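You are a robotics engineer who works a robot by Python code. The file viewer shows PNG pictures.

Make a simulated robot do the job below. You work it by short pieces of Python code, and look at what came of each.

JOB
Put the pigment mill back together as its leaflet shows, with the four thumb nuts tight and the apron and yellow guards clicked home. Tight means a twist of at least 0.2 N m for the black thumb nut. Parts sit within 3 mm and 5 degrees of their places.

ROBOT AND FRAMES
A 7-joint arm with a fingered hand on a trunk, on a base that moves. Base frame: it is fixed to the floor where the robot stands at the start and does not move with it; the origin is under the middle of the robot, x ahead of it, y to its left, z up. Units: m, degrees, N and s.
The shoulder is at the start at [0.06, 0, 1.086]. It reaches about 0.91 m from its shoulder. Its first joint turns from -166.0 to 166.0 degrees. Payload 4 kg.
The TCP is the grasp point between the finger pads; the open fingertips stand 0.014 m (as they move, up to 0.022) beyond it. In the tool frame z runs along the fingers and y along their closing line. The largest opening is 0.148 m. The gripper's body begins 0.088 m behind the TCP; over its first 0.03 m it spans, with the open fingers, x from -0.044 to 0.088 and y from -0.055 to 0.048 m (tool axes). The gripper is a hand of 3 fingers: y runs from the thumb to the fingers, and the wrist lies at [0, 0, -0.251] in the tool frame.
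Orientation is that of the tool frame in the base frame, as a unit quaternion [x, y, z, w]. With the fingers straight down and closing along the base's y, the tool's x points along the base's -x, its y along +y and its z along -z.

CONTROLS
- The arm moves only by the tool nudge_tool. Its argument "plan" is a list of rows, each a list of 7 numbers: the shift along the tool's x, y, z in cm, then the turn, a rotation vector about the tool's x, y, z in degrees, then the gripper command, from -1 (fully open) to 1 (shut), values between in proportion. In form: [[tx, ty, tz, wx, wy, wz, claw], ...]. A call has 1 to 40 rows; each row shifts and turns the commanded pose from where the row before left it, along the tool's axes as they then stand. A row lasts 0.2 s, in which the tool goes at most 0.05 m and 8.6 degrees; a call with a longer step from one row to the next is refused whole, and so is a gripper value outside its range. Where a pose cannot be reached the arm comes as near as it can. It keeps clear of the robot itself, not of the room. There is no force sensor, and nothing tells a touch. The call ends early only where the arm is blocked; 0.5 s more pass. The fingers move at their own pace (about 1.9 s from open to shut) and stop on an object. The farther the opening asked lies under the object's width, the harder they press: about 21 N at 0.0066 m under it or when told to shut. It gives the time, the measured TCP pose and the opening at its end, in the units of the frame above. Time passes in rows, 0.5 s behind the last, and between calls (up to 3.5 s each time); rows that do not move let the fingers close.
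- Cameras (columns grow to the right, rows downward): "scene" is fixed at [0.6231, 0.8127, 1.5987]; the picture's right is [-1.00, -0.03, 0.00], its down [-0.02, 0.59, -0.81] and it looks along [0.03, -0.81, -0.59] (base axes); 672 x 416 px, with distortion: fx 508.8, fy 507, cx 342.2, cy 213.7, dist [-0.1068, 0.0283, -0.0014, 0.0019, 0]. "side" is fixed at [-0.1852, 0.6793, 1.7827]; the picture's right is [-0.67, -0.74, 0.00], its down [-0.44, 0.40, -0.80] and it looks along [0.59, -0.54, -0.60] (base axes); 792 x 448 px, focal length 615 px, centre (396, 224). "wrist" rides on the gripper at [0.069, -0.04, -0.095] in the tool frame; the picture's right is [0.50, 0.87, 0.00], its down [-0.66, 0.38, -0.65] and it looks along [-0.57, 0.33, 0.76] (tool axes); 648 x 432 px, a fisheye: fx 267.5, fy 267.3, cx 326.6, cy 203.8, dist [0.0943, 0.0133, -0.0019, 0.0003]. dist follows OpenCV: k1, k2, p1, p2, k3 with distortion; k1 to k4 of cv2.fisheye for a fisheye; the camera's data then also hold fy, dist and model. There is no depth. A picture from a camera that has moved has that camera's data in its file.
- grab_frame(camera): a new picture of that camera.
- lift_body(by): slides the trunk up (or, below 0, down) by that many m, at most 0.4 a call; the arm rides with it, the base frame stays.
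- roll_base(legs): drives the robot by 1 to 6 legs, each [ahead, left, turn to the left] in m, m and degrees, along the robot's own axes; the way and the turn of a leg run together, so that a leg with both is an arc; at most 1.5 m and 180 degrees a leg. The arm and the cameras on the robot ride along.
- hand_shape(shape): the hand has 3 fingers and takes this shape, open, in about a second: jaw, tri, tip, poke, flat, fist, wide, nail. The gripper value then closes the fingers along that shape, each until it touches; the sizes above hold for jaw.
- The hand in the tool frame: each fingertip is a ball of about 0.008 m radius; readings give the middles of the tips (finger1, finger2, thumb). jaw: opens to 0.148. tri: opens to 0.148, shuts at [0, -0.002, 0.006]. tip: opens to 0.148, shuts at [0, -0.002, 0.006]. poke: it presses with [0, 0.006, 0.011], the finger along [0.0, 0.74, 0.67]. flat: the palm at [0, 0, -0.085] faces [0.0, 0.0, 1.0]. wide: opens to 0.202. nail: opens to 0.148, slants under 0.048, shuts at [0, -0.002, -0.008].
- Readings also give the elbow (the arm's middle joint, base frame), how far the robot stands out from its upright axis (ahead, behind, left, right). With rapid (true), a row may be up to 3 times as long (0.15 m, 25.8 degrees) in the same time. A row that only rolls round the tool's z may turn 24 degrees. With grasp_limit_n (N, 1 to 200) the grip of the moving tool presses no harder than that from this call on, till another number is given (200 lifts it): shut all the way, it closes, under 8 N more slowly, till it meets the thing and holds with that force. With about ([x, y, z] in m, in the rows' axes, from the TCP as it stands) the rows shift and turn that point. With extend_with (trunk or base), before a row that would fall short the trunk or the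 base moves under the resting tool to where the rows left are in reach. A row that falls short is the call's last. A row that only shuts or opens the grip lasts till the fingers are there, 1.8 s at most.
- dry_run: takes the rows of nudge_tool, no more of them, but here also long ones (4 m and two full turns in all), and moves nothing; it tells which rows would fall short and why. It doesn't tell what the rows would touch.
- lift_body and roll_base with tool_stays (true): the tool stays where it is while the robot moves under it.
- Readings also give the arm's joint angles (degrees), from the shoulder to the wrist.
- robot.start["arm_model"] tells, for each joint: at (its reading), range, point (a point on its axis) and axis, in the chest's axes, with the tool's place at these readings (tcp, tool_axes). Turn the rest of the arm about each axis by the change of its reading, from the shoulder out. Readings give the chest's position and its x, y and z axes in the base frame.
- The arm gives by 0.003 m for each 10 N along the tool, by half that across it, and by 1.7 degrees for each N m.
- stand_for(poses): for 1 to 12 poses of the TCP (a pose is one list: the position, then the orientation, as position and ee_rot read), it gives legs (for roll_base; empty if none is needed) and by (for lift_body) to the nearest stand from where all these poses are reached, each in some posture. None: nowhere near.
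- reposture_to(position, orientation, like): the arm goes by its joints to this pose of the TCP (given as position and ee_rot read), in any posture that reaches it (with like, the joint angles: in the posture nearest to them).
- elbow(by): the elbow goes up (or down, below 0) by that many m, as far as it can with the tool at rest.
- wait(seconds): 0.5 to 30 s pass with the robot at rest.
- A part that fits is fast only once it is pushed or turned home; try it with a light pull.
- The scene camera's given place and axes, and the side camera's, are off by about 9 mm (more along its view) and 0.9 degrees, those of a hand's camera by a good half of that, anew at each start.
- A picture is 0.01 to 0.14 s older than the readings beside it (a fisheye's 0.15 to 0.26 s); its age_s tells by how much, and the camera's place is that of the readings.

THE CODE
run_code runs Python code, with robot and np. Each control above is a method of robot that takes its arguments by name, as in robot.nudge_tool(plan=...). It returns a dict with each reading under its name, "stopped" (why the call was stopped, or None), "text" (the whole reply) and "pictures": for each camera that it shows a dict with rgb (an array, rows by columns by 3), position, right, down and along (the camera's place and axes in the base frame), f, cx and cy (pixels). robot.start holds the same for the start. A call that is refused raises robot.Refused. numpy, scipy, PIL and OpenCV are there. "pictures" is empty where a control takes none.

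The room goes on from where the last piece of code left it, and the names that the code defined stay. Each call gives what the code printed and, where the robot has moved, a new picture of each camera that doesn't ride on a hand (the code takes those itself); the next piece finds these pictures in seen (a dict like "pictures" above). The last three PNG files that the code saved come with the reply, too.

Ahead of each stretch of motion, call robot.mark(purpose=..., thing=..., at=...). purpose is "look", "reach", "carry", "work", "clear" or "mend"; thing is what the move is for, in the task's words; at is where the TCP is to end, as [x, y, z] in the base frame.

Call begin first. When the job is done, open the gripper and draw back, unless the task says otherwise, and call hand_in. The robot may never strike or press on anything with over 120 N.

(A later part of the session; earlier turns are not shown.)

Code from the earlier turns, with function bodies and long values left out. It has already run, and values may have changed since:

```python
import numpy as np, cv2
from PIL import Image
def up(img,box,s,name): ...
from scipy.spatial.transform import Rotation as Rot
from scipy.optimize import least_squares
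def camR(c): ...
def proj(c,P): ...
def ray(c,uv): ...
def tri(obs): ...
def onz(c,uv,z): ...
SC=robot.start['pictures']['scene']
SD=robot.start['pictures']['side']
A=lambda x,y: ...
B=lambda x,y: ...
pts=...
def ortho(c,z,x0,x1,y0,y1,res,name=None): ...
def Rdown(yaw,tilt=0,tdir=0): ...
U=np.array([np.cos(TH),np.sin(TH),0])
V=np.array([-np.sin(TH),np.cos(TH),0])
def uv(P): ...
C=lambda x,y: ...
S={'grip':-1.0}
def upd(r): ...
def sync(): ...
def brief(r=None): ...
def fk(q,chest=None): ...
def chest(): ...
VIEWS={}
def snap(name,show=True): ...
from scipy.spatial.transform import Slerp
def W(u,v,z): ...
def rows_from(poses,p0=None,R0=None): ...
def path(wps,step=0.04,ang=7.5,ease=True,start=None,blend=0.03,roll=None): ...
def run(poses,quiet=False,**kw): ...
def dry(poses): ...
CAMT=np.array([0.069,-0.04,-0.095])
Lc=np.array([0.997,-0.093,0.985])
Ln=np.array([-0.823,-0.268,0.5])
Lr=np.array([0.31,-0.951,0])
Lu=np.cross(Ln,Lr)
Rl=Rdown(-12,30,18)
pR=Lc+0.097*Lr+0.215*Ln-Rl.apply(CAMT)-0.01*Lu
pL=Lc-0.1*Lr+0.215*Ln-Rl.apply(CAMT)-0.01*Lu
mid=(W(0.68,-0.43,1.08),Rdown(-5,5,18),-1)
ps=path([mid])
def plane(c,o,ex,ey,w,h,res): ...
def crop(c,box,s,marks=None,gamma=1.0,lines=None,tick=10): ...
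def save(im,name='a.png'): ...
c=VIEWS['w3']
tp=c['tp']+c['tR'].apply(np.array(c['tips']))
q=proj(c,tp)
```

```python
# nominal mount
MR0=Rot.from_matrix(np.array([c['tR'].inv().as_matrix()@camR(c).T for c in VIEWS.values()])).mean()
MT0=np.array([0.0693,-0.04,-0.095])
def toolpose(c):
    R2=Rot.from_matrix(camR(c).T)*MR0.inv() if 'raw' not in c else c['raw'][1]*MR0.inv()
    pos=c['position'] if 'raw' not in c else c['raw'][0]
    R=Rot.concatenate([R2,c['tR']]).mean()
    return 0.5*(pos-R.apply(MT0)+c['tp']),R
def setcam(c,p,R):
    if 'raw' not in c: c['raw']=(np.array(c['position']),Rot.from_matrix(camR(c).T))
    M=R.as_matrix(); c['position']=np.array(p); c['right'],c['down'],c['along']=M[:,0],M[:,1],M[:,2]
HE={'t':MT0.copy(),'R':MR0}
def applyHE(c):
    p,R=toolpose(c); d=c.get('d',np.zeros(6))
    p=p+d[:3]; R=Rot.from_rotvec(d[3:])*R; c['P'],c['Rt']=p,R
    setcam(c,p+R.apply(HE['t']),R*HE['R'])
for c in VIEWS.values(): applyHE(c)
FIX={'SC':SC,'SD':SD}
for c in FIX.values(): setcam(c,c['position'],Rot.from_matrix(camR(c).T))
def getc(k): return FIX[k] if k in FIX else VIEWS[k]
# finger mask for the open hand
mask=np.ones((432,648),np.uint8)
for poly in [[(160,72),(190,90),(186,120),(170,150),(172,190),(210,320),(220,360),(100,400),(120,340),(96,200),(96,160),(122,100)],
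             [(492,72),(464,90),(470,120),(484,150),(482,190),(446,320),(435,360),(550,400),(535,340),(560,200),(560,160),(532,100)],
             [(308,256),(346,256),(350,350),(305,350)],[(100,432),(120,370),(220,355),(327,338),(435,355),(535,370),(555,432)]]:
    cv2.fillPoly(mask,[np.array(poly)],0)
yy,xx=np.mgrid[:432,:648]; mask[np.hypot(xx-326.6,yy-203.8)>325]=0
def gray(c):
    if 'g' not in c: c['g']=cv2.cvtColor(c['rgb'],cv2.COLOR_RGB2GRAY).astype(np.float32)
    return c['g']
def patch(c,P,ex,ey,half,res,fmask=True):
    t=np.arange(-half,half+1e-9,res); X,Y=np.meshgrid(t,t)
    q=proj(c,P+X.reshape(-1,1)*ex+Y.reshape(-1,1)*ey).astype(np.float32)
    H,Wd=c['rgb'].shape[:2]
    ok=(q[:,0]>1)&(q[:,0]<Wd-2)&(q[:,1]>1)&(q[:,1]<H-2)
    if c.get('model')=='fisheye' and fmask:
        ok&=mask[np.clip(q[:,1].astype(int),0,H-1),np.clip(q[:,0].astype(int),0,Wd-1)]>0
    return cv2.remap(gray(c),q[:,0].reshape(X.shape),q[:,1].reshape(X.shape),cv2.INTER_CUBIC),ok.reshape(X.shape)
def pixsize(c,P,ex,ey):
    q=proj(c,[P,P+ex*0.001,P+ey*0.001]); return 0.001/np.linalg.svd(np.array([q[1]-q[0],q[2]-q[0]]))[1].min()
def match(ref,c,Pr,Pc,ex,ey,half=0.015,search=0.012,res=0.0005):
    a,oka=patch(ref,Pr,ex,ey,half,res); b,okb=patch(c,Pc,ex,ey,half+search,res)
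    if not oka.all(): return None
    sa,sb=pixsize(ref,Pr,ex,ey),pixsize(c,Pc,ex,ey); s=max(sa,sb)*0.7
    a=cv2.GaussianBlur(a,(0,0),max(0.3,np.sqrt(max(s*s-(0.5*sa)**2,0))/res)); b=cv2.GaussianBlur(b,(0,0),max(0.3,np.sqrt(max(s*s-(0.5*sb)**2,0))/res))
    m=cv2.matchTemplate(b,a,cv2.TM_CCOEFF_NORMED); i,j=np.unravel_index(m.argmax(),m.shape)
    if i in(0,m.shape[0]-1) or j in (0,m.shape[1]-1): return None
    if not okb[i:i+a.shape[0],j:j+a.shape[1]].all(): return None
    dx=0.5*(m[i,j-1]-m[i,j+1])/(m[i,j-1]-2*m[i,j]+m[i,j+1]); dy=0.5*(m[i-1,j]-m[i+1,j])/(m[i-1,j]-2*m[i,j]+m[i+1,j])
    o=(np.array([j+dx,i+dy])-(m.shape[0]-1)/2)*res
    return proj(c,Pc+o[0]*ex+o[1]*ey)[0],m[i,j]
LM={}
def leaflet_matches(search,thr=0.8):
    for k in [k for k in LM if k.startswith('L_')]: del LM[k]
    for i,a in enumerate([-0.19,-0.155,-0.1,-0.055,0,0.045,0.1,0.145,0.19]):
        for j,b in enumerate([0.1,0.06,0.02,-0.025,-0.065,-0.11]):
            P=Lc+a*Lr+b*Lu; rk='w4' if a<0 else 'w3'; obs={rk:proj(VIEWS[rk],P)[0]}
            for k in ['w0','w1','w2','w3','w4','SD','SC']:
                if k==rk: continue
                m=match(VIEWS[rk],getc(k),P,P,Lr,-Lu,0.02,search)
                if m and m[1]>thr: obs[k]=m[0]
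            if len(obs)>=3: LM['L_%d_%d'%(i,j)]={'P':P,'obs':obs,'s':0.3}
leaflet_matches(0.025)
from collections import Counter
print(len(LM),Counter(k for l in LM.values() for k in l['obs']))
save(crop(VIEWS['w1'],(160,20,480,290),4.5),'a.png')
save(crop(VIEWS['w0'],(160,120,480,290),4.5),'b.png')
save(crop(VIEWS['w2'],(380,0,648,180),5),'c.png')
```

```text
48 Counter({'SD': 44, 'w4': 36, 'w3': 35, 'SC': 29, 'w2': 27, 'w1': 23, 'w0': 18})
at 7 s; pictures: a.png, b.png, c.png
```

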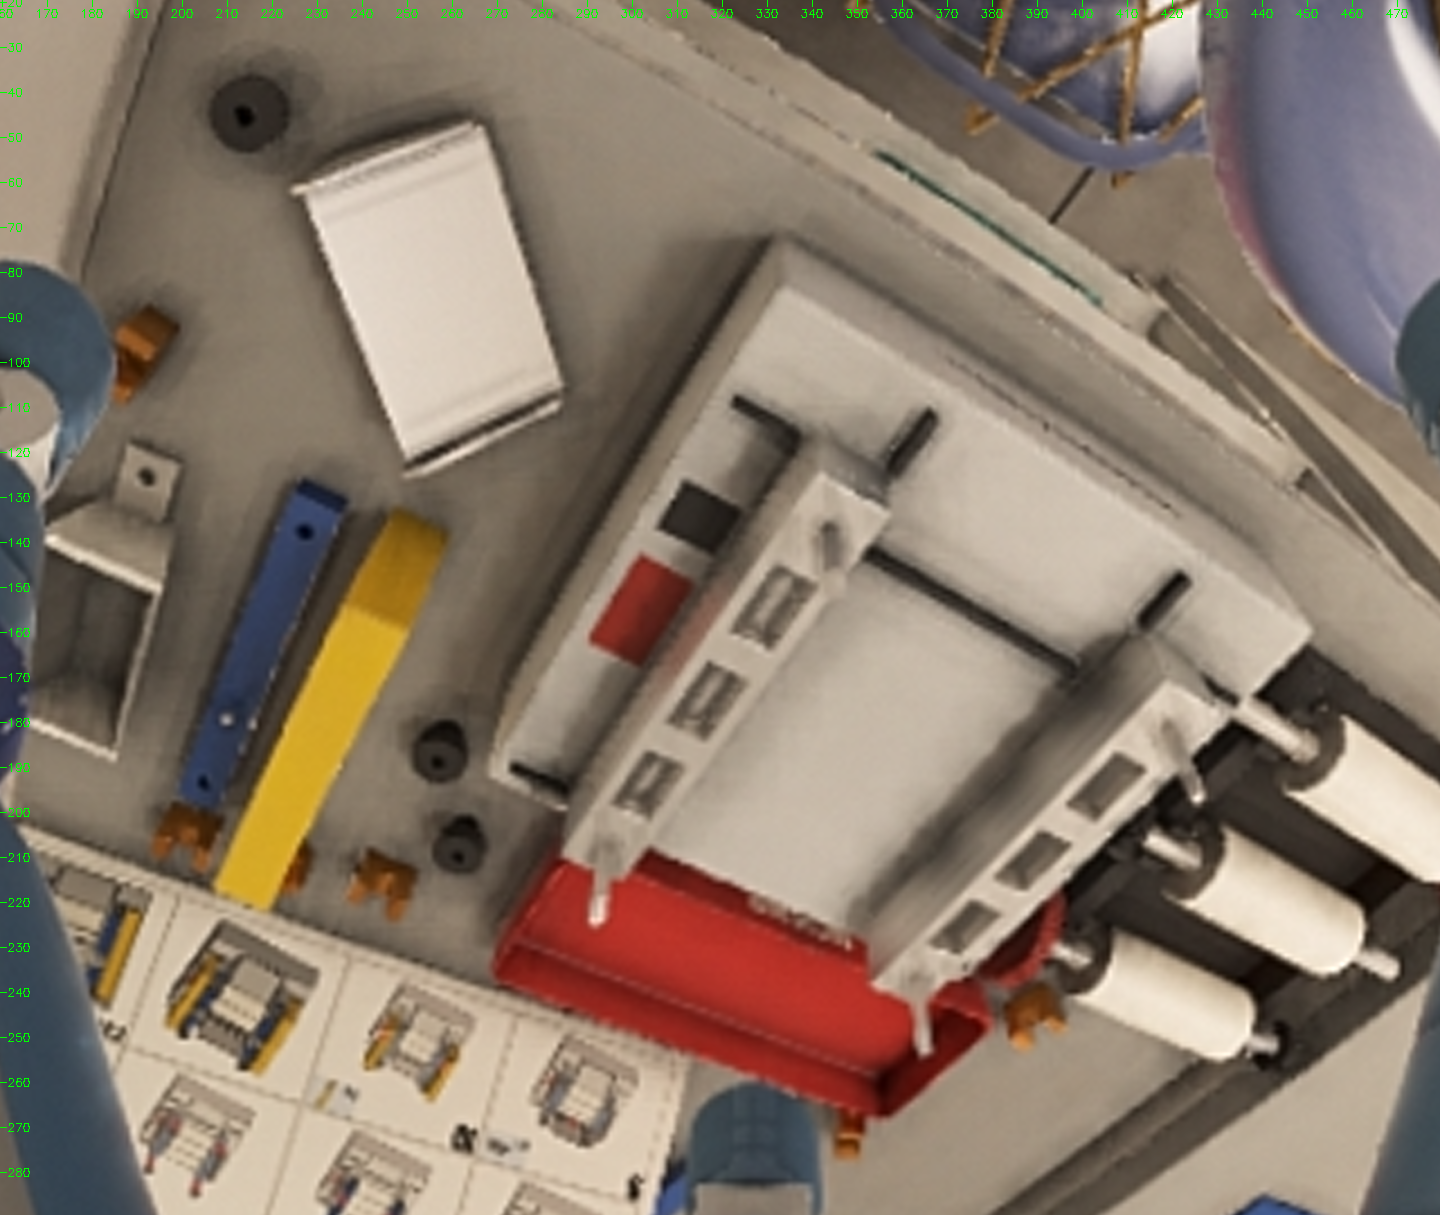

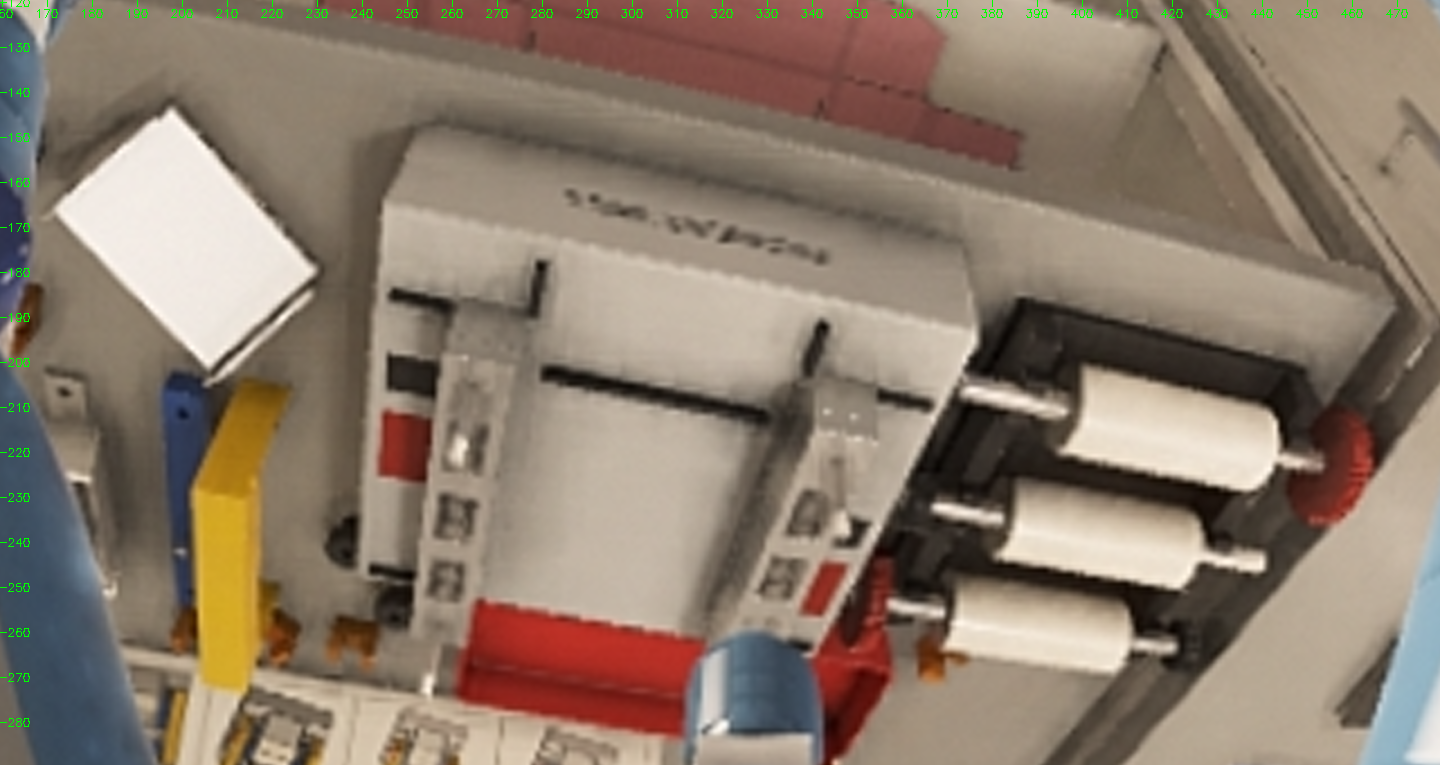

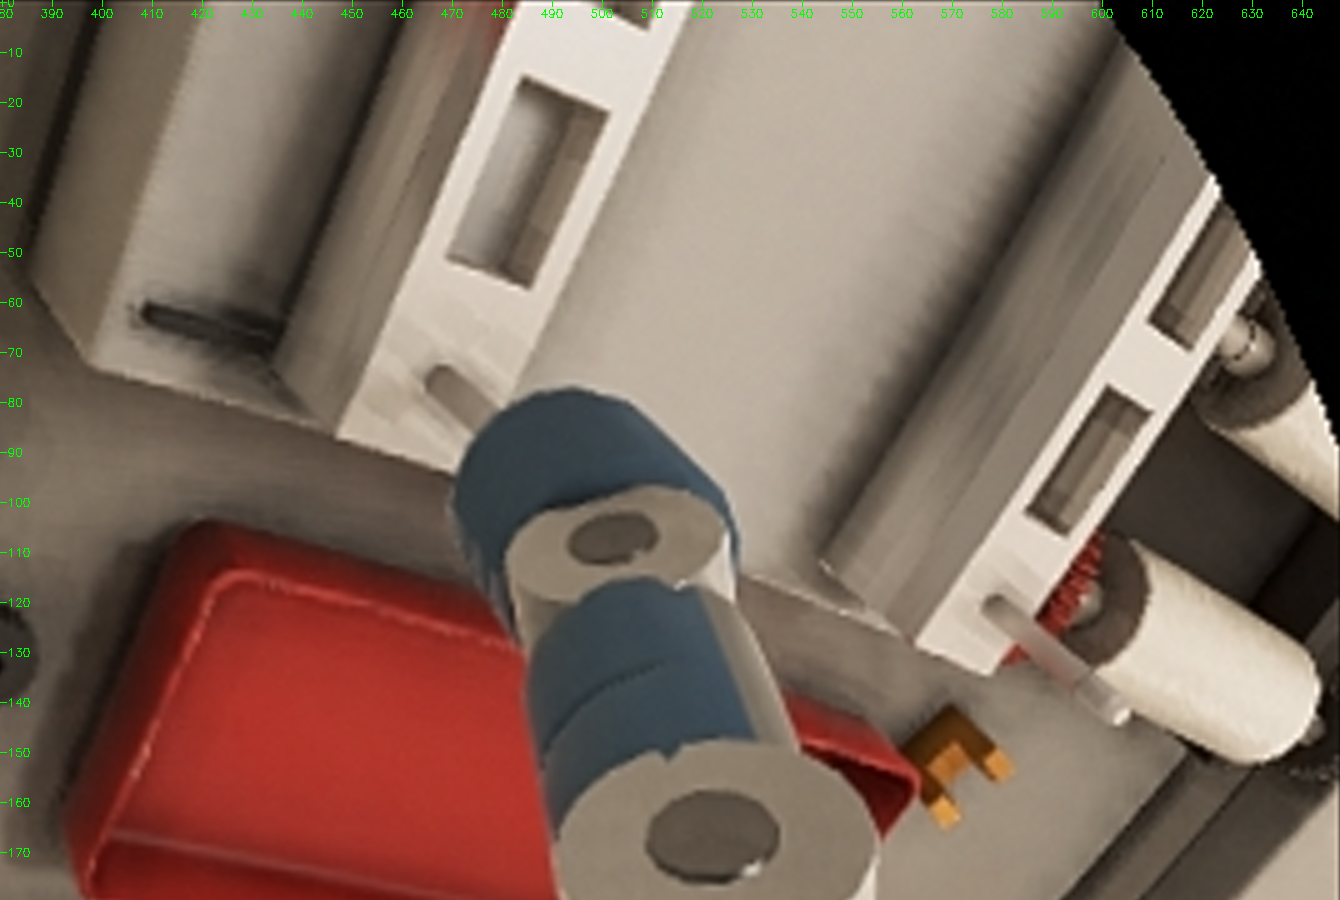

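```python
def cv(x0,y0,s): return lambda x,y:np.array([(x+.5)/s-.5+x0,(y+.5)/s-.5+y0])
a1=cv(160,20,4.5);a0=cv(160,120,4.5);a2=cv(180,0,6);b2=cv(380,0,5);a4=cv(0,0,2.2);f2=cv(0,0,2)
man={'barR_hN':dict(w1=a1(304,531),w0=a0(184,413),w2=a2(682,18)),
'barR_hF':dict(w1=a1(204,783),w2=a2(578,796)),
'barR_pin':dict(w1=a1(226,719),w0=a0(180,551),w2=a2(595,580)),
'hop_hN':dict(w1=a1(146,477),w0=a0(66,392),w2=a2(280,56),SD=B(975,554)),
'nut1':dict(w1=a1(436,762),w2=a2(1113,548),SC=A(709,446)),
'nut2':dict(w1=a1(458,856),w2=a2(1187,797),SC=A(642,478),SD=B(668,616)),
'nut3':dict(w1=a1(244,116),SD=B(1202,606)),
'gFR':dict(w1=a1(215,888),w2=a2(667,968),w0=a0(200,685)),'gFL':dict(w1=a1(268,909),w2=a2(808,992),w0=a0(247,690),SD=B(703,478)),
'gNR':dict(w1=a1(341,606),w0=a0(193,488)),'gNL':dict(w1=a1(404,631),w0=a0(258,493),SD=B(930,564)),
'pR3a':dict(w1=a1(648,776),w2=b2(523,75)),'pR3b':dict(w1=a1(686,793),w2=b2(610,112)),'pR3c':dict(w1=a1(648,822),w2=b2(531,289)),'pR3d':dict(w1=a1(610,803),w2=b2(446,257)),
'pL3a':dict(w1=a1(976,897),w2=b2(1108,385)),'pL3b':dict(w1=a1(1001,909),w2=b2(1153,412)),'pL3c':dict(w1=a1(953,957),w2=b2(1065,535)),'pL3d':dict(w1=a1(929,944),w2=b2(1024,511)),
'sFR':dict(w1=a1(597,919),w0=a0(428,688),SC=A(815,337),SD=B(793,539)),
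'sFL':dict(w1=a1(925,1049),w2=b2(1121,714),SC=A(866,474),SD=B(642,664)),
'sNL':dict(w1=a1(1199,797),w0=a0(843,533),SC=A(1131,438),SD=B(894,768)),
'redRa':dict(w1=a1(642,553),w0=a0(384,409)),'redRb':dict(w1=a1(589,641),w0=a0(378,476)),
'blkRa':dict(w1=a1(687,481),w0=a0(389,353)),'blkRb':dict(w1=a1(657,527),w0=a0(386,388)),
'apR':dict(w1=a1(931,410),w0=a0(543,260),SD=B(1075,770),SC=A(1114,404)),'apL':dict(w1=a1(1186,574),w0=a0(824,321),SD=B(974,885),SC=A(1174,508)),
'gsRN':dict(w1=a1(734,400),w0=a0(390,294),SD=B(1077,701)),'gsRF':dict(w1=a1(511,767),w2=b2(142,313),w0=a0(370,569)),
'gsLN':dict(w0=a0(930,405),SD=B(866,928),SC=A(1160,575)),
'barL_hN':dict(w4=a4(1087,74),SC=A(486,782),SD=B(260,770),w3=f2(1242,138)),'barL_hF':dict(SC=A(200,813),SD=B(78,677)),
'barL_pin':dict(w4=a4(1031,180),SC=A(381,777),SD=B(193,717)),
'gearN':dict(SC=A(1292,921),SD=B(573,1259)),'gearF':dict(SC=A(988,980),SD=B(314,1116))}
def addlm(name,obs,s=0.5):
    if name in LM: LM[name]['obs'].update(obs)
    else: LM[name]={'obs':dict(obs),'s':s,'P':tri([(getc(k),np.array(q)) for k,q in obs.items()])[0]}
for k,o in man.items(): addlm(k,o)
from scipy.sparse import lil_matrix
def mkcam(c,p,R):
    M=R.as_matrix(); d={k:c[k] for k in ('f','fy','cx','cy','dist','model') if k in c}; d.update(position=p,right=M[:,0],down=M[:,1],along=M[:,2]); return d
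def BA(extra=None,verbose=True):
    names=list(LM); vs=[k for k in VIEWS if any(k in LM[n]['obs'] for n in names)]; fs=list(FIX)
    cams=vs+fs; TP={k:toolpose(VIEWS[k]) for k in vs}
    idx={k:[i for i,n in enumerate(names) if k in LM[n]['obs']] for k in cams}
    ob={k:np.array([LM[names[i]]['obs'][k] for i in idx[k]]) for k in cams}; sg={k:np.array([LM[names[i]]['s'] for i in idx[k]])[:,None] for k in cams}
    nc=6*(1+len(cams))
    x0=np.r_[HE['t']-MT0,(HE['R']*MR0.inv()).as_rotvec(),np.concatenate([getc(k).get('d',np.zeros(6)) for k in cams]),np.concatenate([LM[n]['P'] for n in names])]
    def camof(x,j):
        k=cams[j]; d=x[6+6*j:12+6*j]
        if k in FIX: return mkcam(FIX[k],FIX[k]['raw'][0]+d[:3],Rot.from_rotvec(d[3:])*FIX[k]['raw'][1])
        p,R=TP[k]; R=Rot.from_rotvec(d[3:])*R
        return mkcam(VIEWS[k],p+d[:3]+R.apply(MT0+x[:3]),R*Rot.from_rotvec(x[3:6])*MR0)
    def res(x):
        P=x[nc:].reshape(-1,3); o=[x[:3]/0.005,x[3:6]/np.radians(0.5)]
        for j,k in enumerate(cams):
            d=x[6+6*j:12+6*j]
            o.append(d/np.r_[[0.009]*3,[np.radians(0.9)]*3] if k in FIX else d/np.r_[[0.0005]*3,[np.radians(0.07)]*3])
            e=((proj(camof(x,j),P[idx[k]])-ob[k])/sg[k]).ravel(); o.append(np.sign(e)*np.sqrt(2*4*(np.sqrt(1+e*e/4)-1)))
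        if extra: o.append(extra(MT0+x[:3],Rot.from_rotvec(x[3:6])*MR0,dict(zip(names,P))))
        return np.concatenate(o)
    so=least_squares(res,x0,x_scale=0.001,max_nfev=25); x=so.x
    cov=np.linalg.inv(so.jac.T@so.jac); sd=np.sqrt(np.diag(cov))
    HE['t']=MT0+x[:3]; HE['R']=Rot.from_rotvec(x[3:6])*MR0
    P=x[nc:].reshape(-1,3)
    for i,n in enumerate(names): LM[n]['P']=P[i]; LM[n]['sd']=sd[nc+3*i:nc+3*i+3]
    for j,k in enumerate(cams):
        d=x[6+6*j:12+6*j]; getc(k)['d']=d
        if k in FIX: setcam(FIX[k],FIX[k]['raw'][0]+d[:3],Rot.from_rotvec(d[3:])*FIX[k]['raw'][1])
    for c in VIEWS.values(): applyHE(c)
    print('HE dt mm',x[:3]*1000,'+-',sd[:3]*1000,'dr',np.degrees(x[3:6]),'+-',np.degrees(sd[3:6]))
    if verbose:
      for k in cams:
        e=proj(getc(k),P[idx[k]])-ob[k]; n=np.linalg.norm(e,axis=1)
        print(k,len(n),'med %.2f'%np.median(n),'d',np.round(getc(k)['d'][:3]*1000,1),np.round(np.degrees(getc(k)['d'][3:]),2),[(names[idx[k][i]],round(n[i],1)) for i in np.where(n>1.2)[0]])
BA()
PP=np.array([l['P'] for n,l in LM.items() if n.startswith('L_')]); m=PP.mean(0); u_,s_,vt=np.linalg.svd(PP-m); n_=vt[2]*np.sign(vt[2][2]); print(n_,s_/np.sqrt(len(PP)),(Lc-m)@n_)
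for n in man: print(n,uv(LM[n]['P']),np.round(LM[n]['sd']*1000,1))
```

```text
HE dt mm [-4.2399 -1.4131  2.5638] +- [1.4585 2.1114 1.9892] dr [ 0.292  -0.4602 -0.2064] +- [0.1265 0.1025 0.0854]
w0 36 med 0.13 d [ 0.3 -0.3  0.1] [-0.03 -0.01 -0.03] [('gNL', np.float64(3.1))]
w1 53 med 0.13 d [-0.3  0.1 -0.1] [ 0.03 -0.04  0.03] [('L_1_2', np.float64(1.7)), ('pR3a', np.float64(4.7)), ('pR3b', np.float64(4.3))]
w2 45 med 0.12 d [-0.3  0.5  0.2] [-0.03  0.04  0.1 ] [('L_0_5', np.float64(8.2))]
w3 36 med 0.10 d [-0.2 -0.1 -0.3] [ 0.05  0.08 -0.04] [('L_0_5', np.float64(19.0))]
w4 38 med 0.12 d [ 0.6 -0.3  0.1] [ 0.02 -0.07 -0.03] []
SC 42 med 0.33 d [-7.4 23.6 -5.2] [-1.01 -0.47  0.41] [('L_0_3', np.float64(3.5)), ('L_0_5', np.float64(3.5)), ('L_7_2', np.float64(1.7))]
SD 61 med 0.15 d [ -9.    9.8 -13.3] [-0.39  0.17  0.12] []
[-0.8234 -0.2764  0.4957] [0.1293 0.0741 0.0007] 0.014449492063695172
barR_hN [ 0.6268 -0.4799  0.8541] [1.9 2.2 2.7]
barR_hF [ 0.787  -0.4862  0.8552] [3.7 2.3 5. ]
barR_pin [ 0.7291 -0.4841  0.8685] [2.2 2.2 3. ]
hop_hN [ 0.6413 -0.554   0.8442] [1.9 2.2 2.6]
nut1 [ 0.7081 -0.3858  0.8619] [1.9 2.3 2.5]
nut2 [ 0.7591 -0.3561  0.8633] [2.  2.3 2.4]
nut3 [ 0.4742 -0.5554  0.8634] [2.1 2.5 3.3]
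gFR [ 0.7795 -0.4586  0.9232] [2.7 2.2 3.1]
gFL [ 0.7826 -0.4318  0.9203] [2.1 2.2 2.5]
gNR [ 0.608  -0.4507  0.9191] [3.2 2.2 3.8]
gNL [ 0.6067 -0.4247  0.9181] [2.2 2.3 2.7]
pR3a [ 0.5921 -0.3285  0.9484] [1.8 2.5 2.8]
pR3b [ 0.5922 -0.3122  0.9488] [1.8 2.5 2.7]
pR3c [ 0.6227 -0.311   0.9456] [1.8 2.5 2.5]
pR3d [ 0.6226 -0.3274  0.9446] [1.8 2.4 2.5]
pL3a [ 0.5942 -0.1724  0.9399] [2.  2.8 2.5]
pL3b [ 0.594  -0.1593  0.9424] [2.  2.9 2.5]
pL3c [ 0.6247 -0.1626  0.9441] [2.  2.9 2.5]
pL3d [ 0.6244 -0.1756  0.9422] [2.  2.9 2.5]
sFR [ 0.6423 -0.3188  0.984 ] [1.9 2.2 2.2]
sFL [ 0.6442 -0.1671  0.984 ] [1.9 2.3 2.1]
sNL [ 0.4832 -0.1646  0.9831] [2.  2.3 2.3]
redRa [ 0.5385 -0.3601  0.9088] [2.5 2.3 3.4]
redRb [ 0.5811 -0.3607  0.911 ] [2.8 2.4 3.6]
blkRa [ 0.5056 -0.3596  0.9078] [2.3 2.3 3.3]
blkRb [ 0.5273 -0.3601  0.907 ] [2.4 2.3 3.4]
apR [ 0.4398 -0.3014  0.9086] [1.9 2.3 2.4]
apL [ 0.4408 -0.1832  0.9083] [2.  2.4 2.4]
gsRN [ 0.4706 -0.3607  0.9095] [2.  2.3 2.6]
gsRF [ 0.653  -0.3627  0.9107] [1.9 2.3 2.4]
gsLN [ 0.473  -0.124   0.9076] [2.1 2.4 2.4]
barL_hN [ 0.8825 -0.1017  0.8527] [2.1 2.4 2.3]
barL_hF [ 1.0439 -0.1121  0.8525] [2.9 3.  3.2]
barL_pin [ 0.9396 -0.1061  0.866 ] [2.2 2.4 2.3]
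gearN [0.4875 0.1168 0.8753] [2.4 2.8 2.9]
gearF [0.6476 0.1151 0.8774] [2.4 2.8 2.9]
at 7 s; pictures: none, as the robot has not moved
```

```python
for n in ['L_0_5','pR3a','pR3b']: LM.pop(n)
LM['gNL']['obs'].pop('w0')
Lc=Lc-n_*((Lc-m)@n_); Ln=n_; Lr=np.cross([0,0,1],Ln); Lr/=np.linalg.norm(Lr); Lu=np.cross(Ln,Lr); print(Lc,Lr,Lu)
ZT=0.840
c8=cv(80,150,8)
print('far nut top',uv(onz(SC,c8(322,740),0.863)))
print('guard top corners',uv(onz(SC,[c8(205,515),c8(302,512),c8(372,205),c8(283,213)],0.921)))
print('guard feet',uv(onz(SC,[c8(420,418),c8(360,720)],ZT)))
print('back wall',uv(onz(SC,[c8(110,1100),c8(180,800),c8(225,640)],ZT)))
for k in ['leafTL','leafTR','leafBL','leafBR','foot','tablecorner']:
    P,e=tri([(SC,pts[k][0]),(SD,pts[k][1])]); print(k,uv(P),e)
print('right wall',uv(onz(VIEWS['w2'],[a2(30,50),a2(70,600),a2(140,1130)],ZT)),uv(onz(VIEWS['w1'],[a1(160,10),a1(85,270)],ZT)))
print('left bench',uv(tri([(SC,(521,346)),(SD,(387,398))])[0]))
def orthoT(c,z,u0,u1,v0,v1,res,grid=0.05,gamma=1.0):
    us=np.arange(u1,u0,-res); vs=np.arange(v1,v0,-res); X,Y=np.meshgrid(us,vs,indexing='ij')
    q=proj(c,X.reshape(-1,1)*U+Y.reshape(-1,1)*V+np.array([0,0,z])).astype(np.float32)
    im=cv2.remap(c['rgb'],q[:,0].reshape(X.shape),q[:,1].reshape(X.shape),cv2.INTER_CUBIC)
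    if gamma!=1: im=(255*(im/255.)**gamma).astype(np.uint8)
    for x in np.arange(np.ceil(u0/grid)*grid,u1,grid):
        r_=int(round((u1-x)/res)); cv2.line(im,(0,r_),(8,r_),(0,255,0),1); cv2.putText(im,'%.2f'%x,(10,r_+4),0,0.4,(0,255,0),1)
        for y in np.arange(np.ceil(v0/grid)*grid,v1,grid):
            cv2.drawMarker(im,(int(round((v1-y)/res)),r_),(0,255,0),cv2.MARKER_CROSS,5)
    for y in np.arange(np.ceil(v0/grid)*grid,v1,grid):
        c_=int(round((v1-y)/res)); cv2.putText(im,'%.2f'%y,(c_-18,14),0,0.4,(0,255,0),1)
    return im
save(orthoT(VIEWS['w2'],0.866,0.6,0.88,-0.62,-0.28,0.00025,0.02),'a.png')
save([orthoT(VIEWS['w4'],0.866,0.82,0.96,-0.14,0.0,0.0002,0.02),orthoT(VIEWS['w2'],0.866,0.66,0.8,-0.08,0.06,0.0002,0.02)],'b.png')
save(crop(SC,(120,90,260,330),5.5),'c.png')
```

```text
[ 1.0089 -0.089   0.9778] [ 0.3182 -0.948   0.    ] [0.4699 0.1577 0.8685]
far nut top [ 1.1242 -0.3812  0.863 ]
guard top corners [[ 1.1484 -0.4219  0.921 ]
 [ 1.1194 -0.4164  0.921 ]
 [ 1.1192 -0.5985  0.921 ]
 [ 1.1486 -0.6009  0.921 ]]
guard feet [[ 1.122  -0.5928  0.84  ]
 [ 1.1232 -0.421   0.84  ]]
back wall [[ 1.174  -0.2584  0.84  ]
 [ 1.1738 -0.3928  0.84  ]
 [ 1.1714 -0.4748  0.84  ]]
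leafTL [ 1.0123 -0.1605  1.1008] [[-0.2, -0.7], [-0.1, 0.6]]
leafTR [ 1.0345 -0.5822  1.1064] [[0.2, 0.4], [0.0, -0.4]]
leafBL [ 0.8611 -0.1649  0.845 ] [[0.0, 0.1], [0.0, -0.0]]
leafBR [ 0.881  -0.5894  0.8513] [[0.2, 0.6], [0.1, -0.5]]
foot [ 1.0539 -0.1597  0.8387] [[0.1, 0.4], [0.1, -0.3]]
tablecorner [ 0.3959 -0.6018  0.8471] [[-0.1, -0.3], [-0.1, 0.3]]
right wall [[ 0.6427 -0.6049  0.84  ]
 [ 0.7601 -0.6077  0.84  ]
 [ 0.9253 -0.613   0.84  ]] [[ 0.4586 -0.6051  0.84  ]
 [ 0.566  -0.6048  0.84  ]]
left bench [0.3752 0.1369 0.8797]
at 7 s; pictures: a.png, b.png, c.png
```

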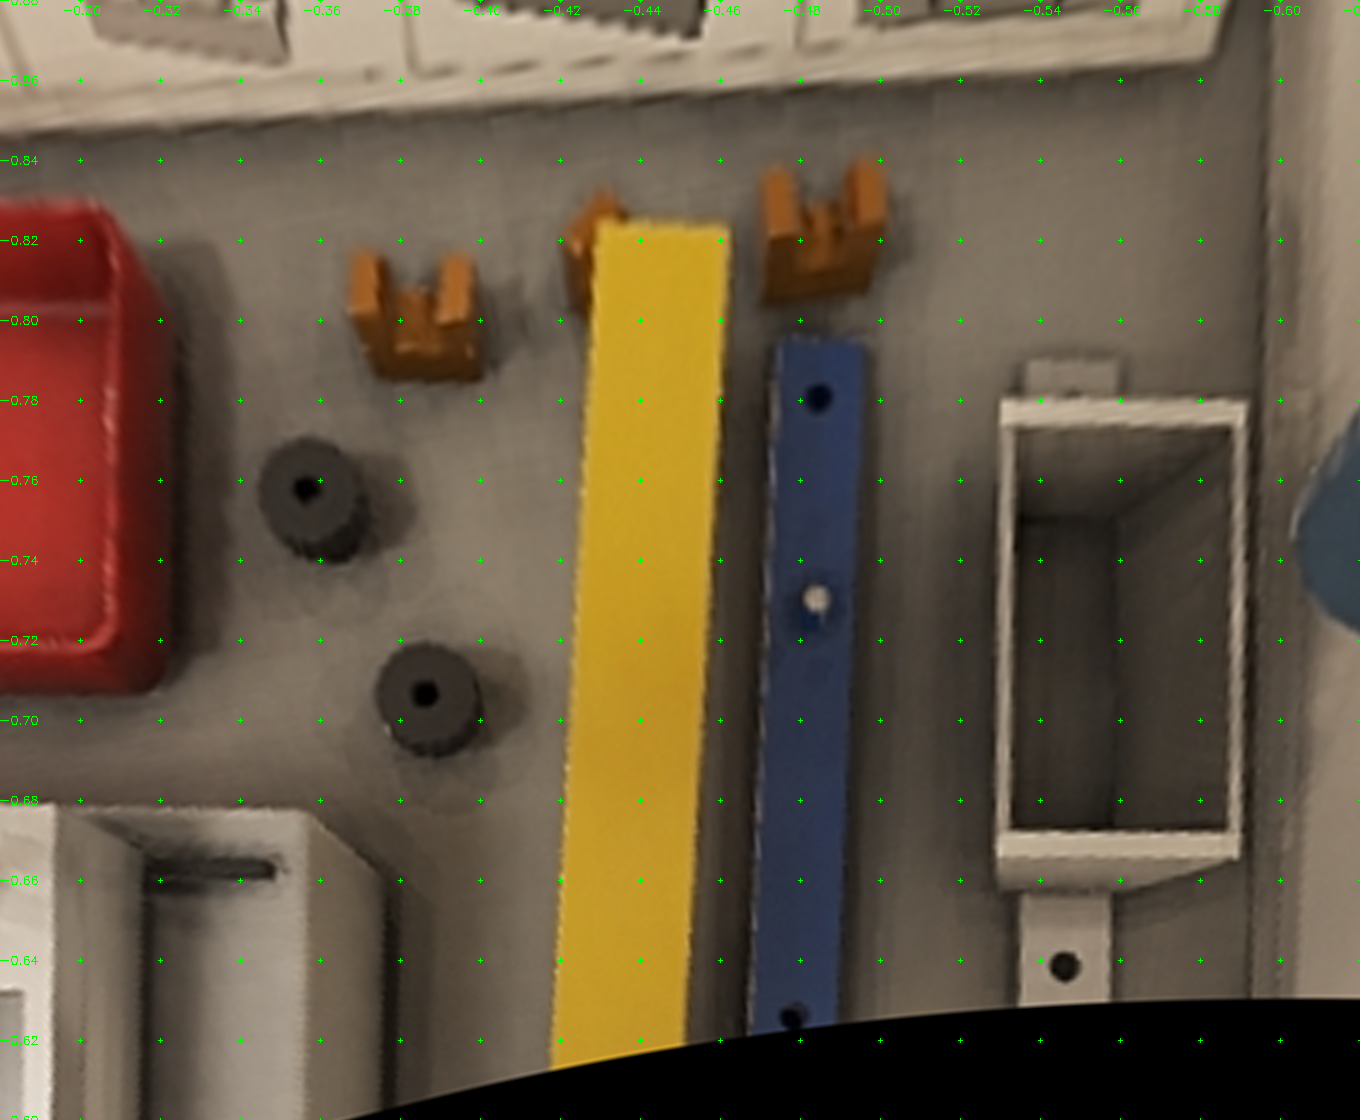

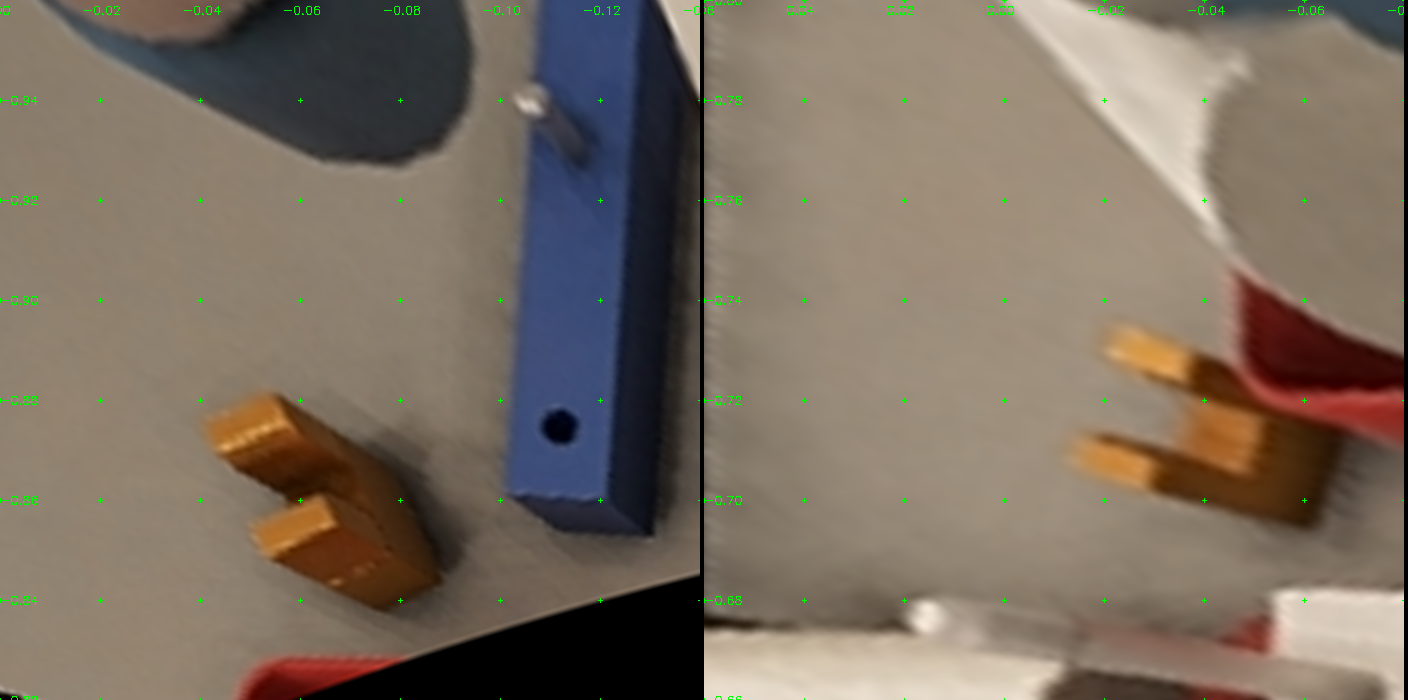

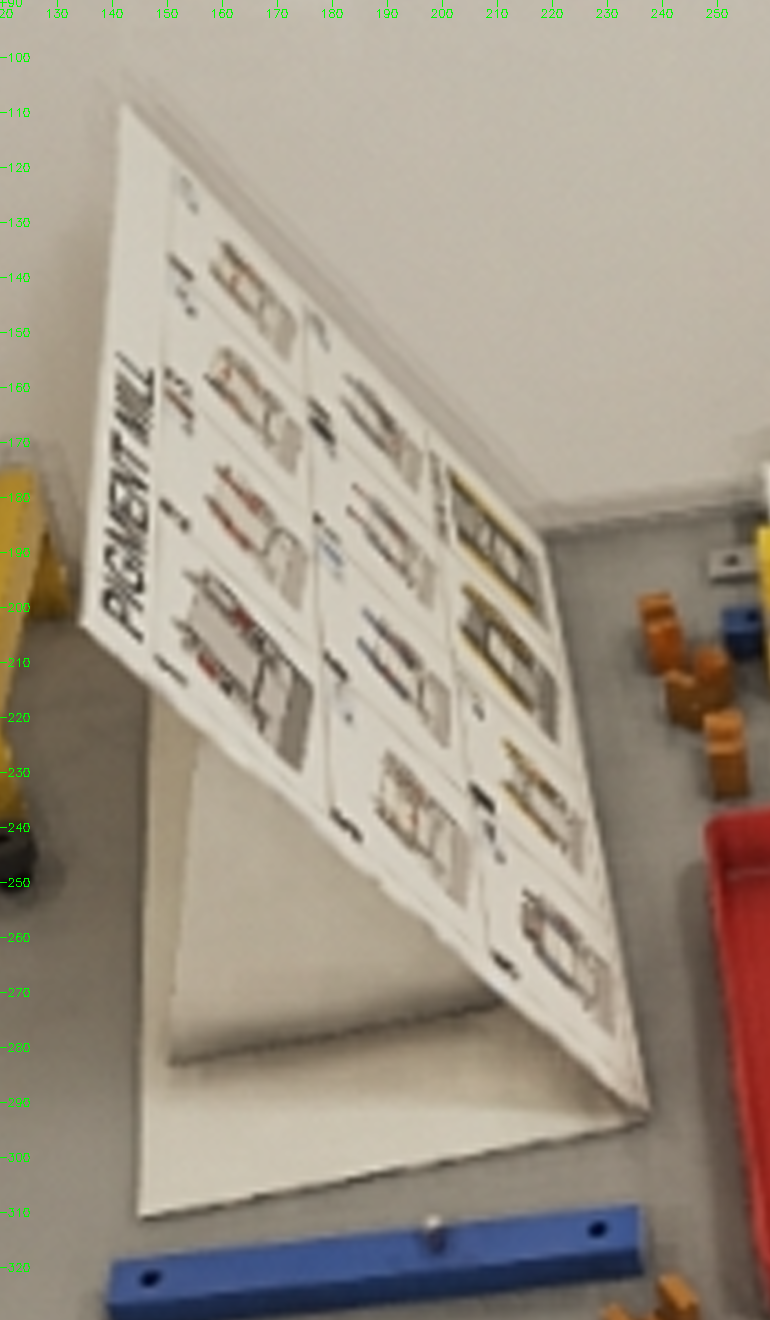

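```python
import time
def gw(w): return 1-w/0.074
def RT(yaw,tilt=0,tdir=0): return Rdown(yaw+15.6,tilt,tdir+15.6)   # angles from the table's depth axis
def snap(name,show=True):
    r=robot.grab_frame(camera='wrist'); c=r['pictures']['wrist']; c['tp']=S['p'].copy(); c['tR']=S['R']; c['cp']=S['cp'].copy(); c['cR']=S['cR']; c['tips']=np.array(S['r']['fingertips']); c['q']=S['r']['joint angles']; c['chest']=chest(); VIEWS[name]=c
    applyHE(c)
    if show: Image.fromarray(cv2.resize(c['rgb'],None,fx=2,fy=2,interpolation=cv2.INTER_CUBIC)).save('w.png')
    return c
robot.mark(purpose='reach',thing='bearing block',at=list(W(0.718,-0.02,0.868)))
ps=path([(W(0.75,-0.1,1.03),RT(-22,8),gw(0.1)),(W(0.725,-0.02,0.985),RT(-17),gw(0.075))])
dry(ps); run(ps); c=snap('b2a'); print(c['tips'])
```

```text
dry: every row is in reach
fingertips at the last pose, as now bent (base frame): [[0.632, 0.219, 0.978], [0.774, 0.216, 0.978], [0.7, 0.094, 0.978]]
t 9.7 stop None p [0.7013 0.1752 0.9847] err mm [-2.4 -0.5 -0.3] deg [-0.35 -0.22  0.02] w 0.068 q [-31.3, 44.9, -25.2, 66.8, 18.0, 72.0, -65.8] trunk [-0.521, 0.069]
[[ 0.0322  0.0182  0.0053]
 [-0.0318  0.0197  0.0054]
 [-0.0002 -0.0447  0.0058]]
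at 10 s; pictures: scene, side, w.png
```

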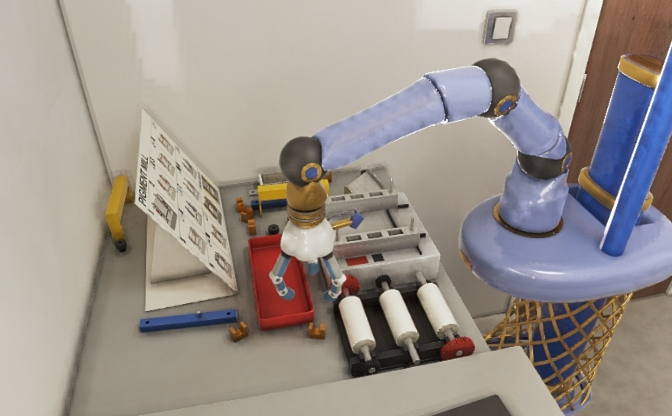

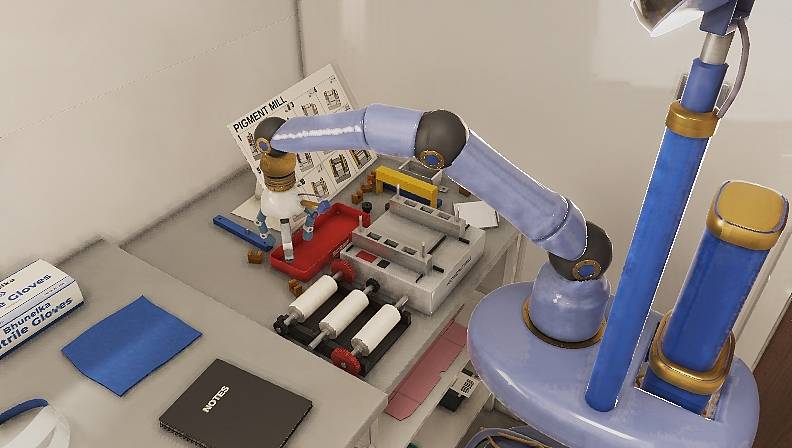

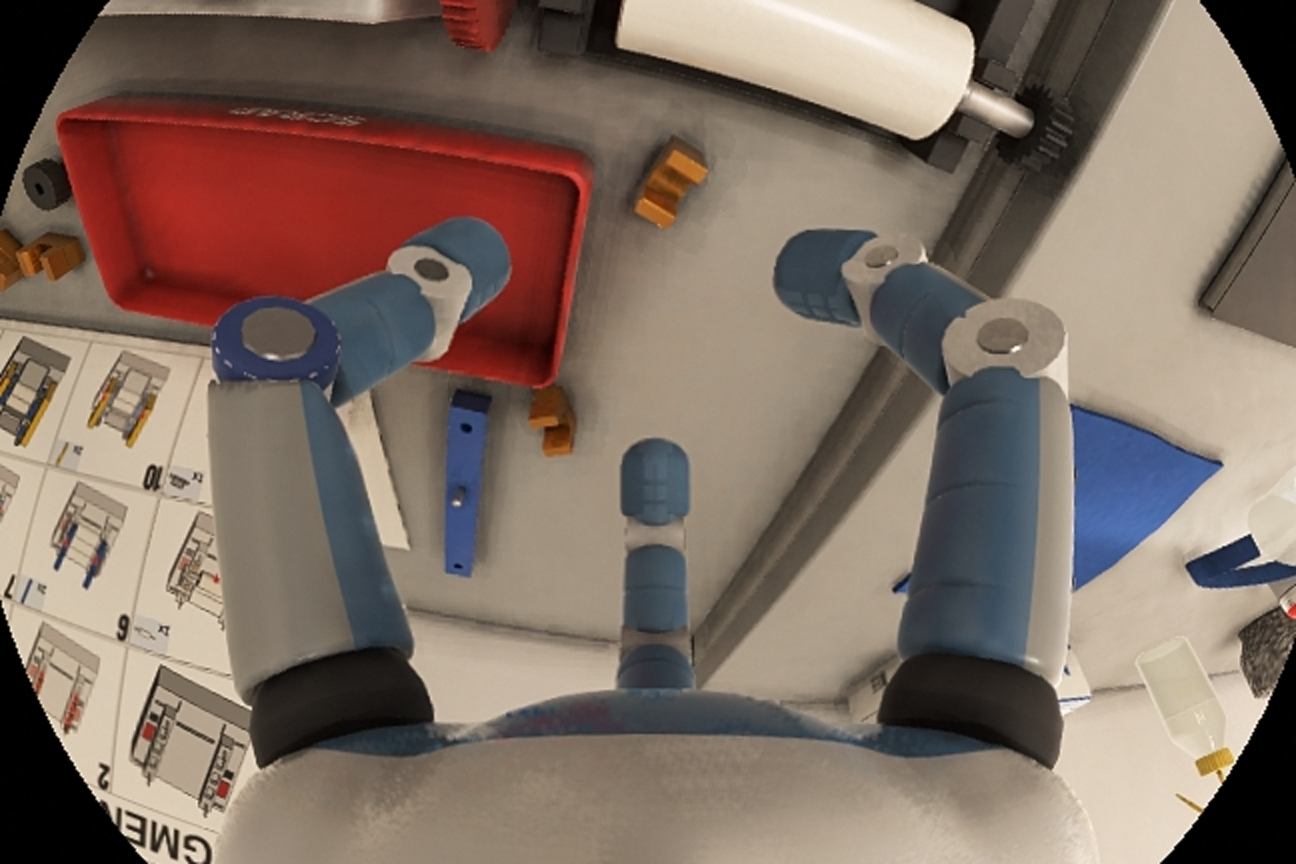

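```python
def toolcam(c): return mkcam(c,HE['t'],HE['R'])
def hitplane(c,q,p0,n):
    d=ray(c,q)[0]; return c['position']+d*((np.array(p0)-c['position'])@n)/(d@n)
cT=toolcam(c)
n1=np.array([0.5,-0.866,0])
for nm,qs in {'open thumb':[(301,215),(270,330),(340,690)],'half thumb':[(431,268),(279,333)]}.items():
    print(nm,[hitplane(cT,f2(*q),[0.009,0,0],np.array([1,0,0.])) for q in qs])
for nm,qs in {'open f1':[(1004,215),(1045,334),(970,690)],'half f1':[(881,256),(1002,335)]}.items():
    P=[hitplane(cT,f2(*q),n1*0.009,n1) for q in qs]; print(nm,[(round(p@[0.866,0.5,0],4),round(p[2],4)) for p in P])
q=proj(cT,c['tips'])
save([crop(c,(180,95,280,195),5,q),crop(c,(375,95,475,195),5,q),crop(c,(290,205,370,305),5,q)],'a.png')
save([crop(c,(305,55,365,125),11),crop(c,(210,185,300,295),7)],'b.png')
save(crop(c,(0,60,110,220),7),'c.png')
```

```text
open thumb [array([ 0.009 , -0.0819, -0.0086]), array([ 0.009 , -0.0702, -0.0376]), array([ 0.009 , -0.0428, -0.0779])]
half thumb [array([ 0.009 , -0.0564, -0.0071]), array([ 0.009 , -0.0689, -0.0374])]
open f1 [(np.float64(0.078), np.float64(-0.0005)), (np.float64(0.0665), np.float64(-0.034)), (np.float64(0.0375), np.float64(-0.0765))]
half f1 [(np.float64(0.053), np.float64(0.0036)), (np.float64(0.0612), np.float64(-0.0307))]
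at 10 s; pictures: a.png, b.png, c.png
```

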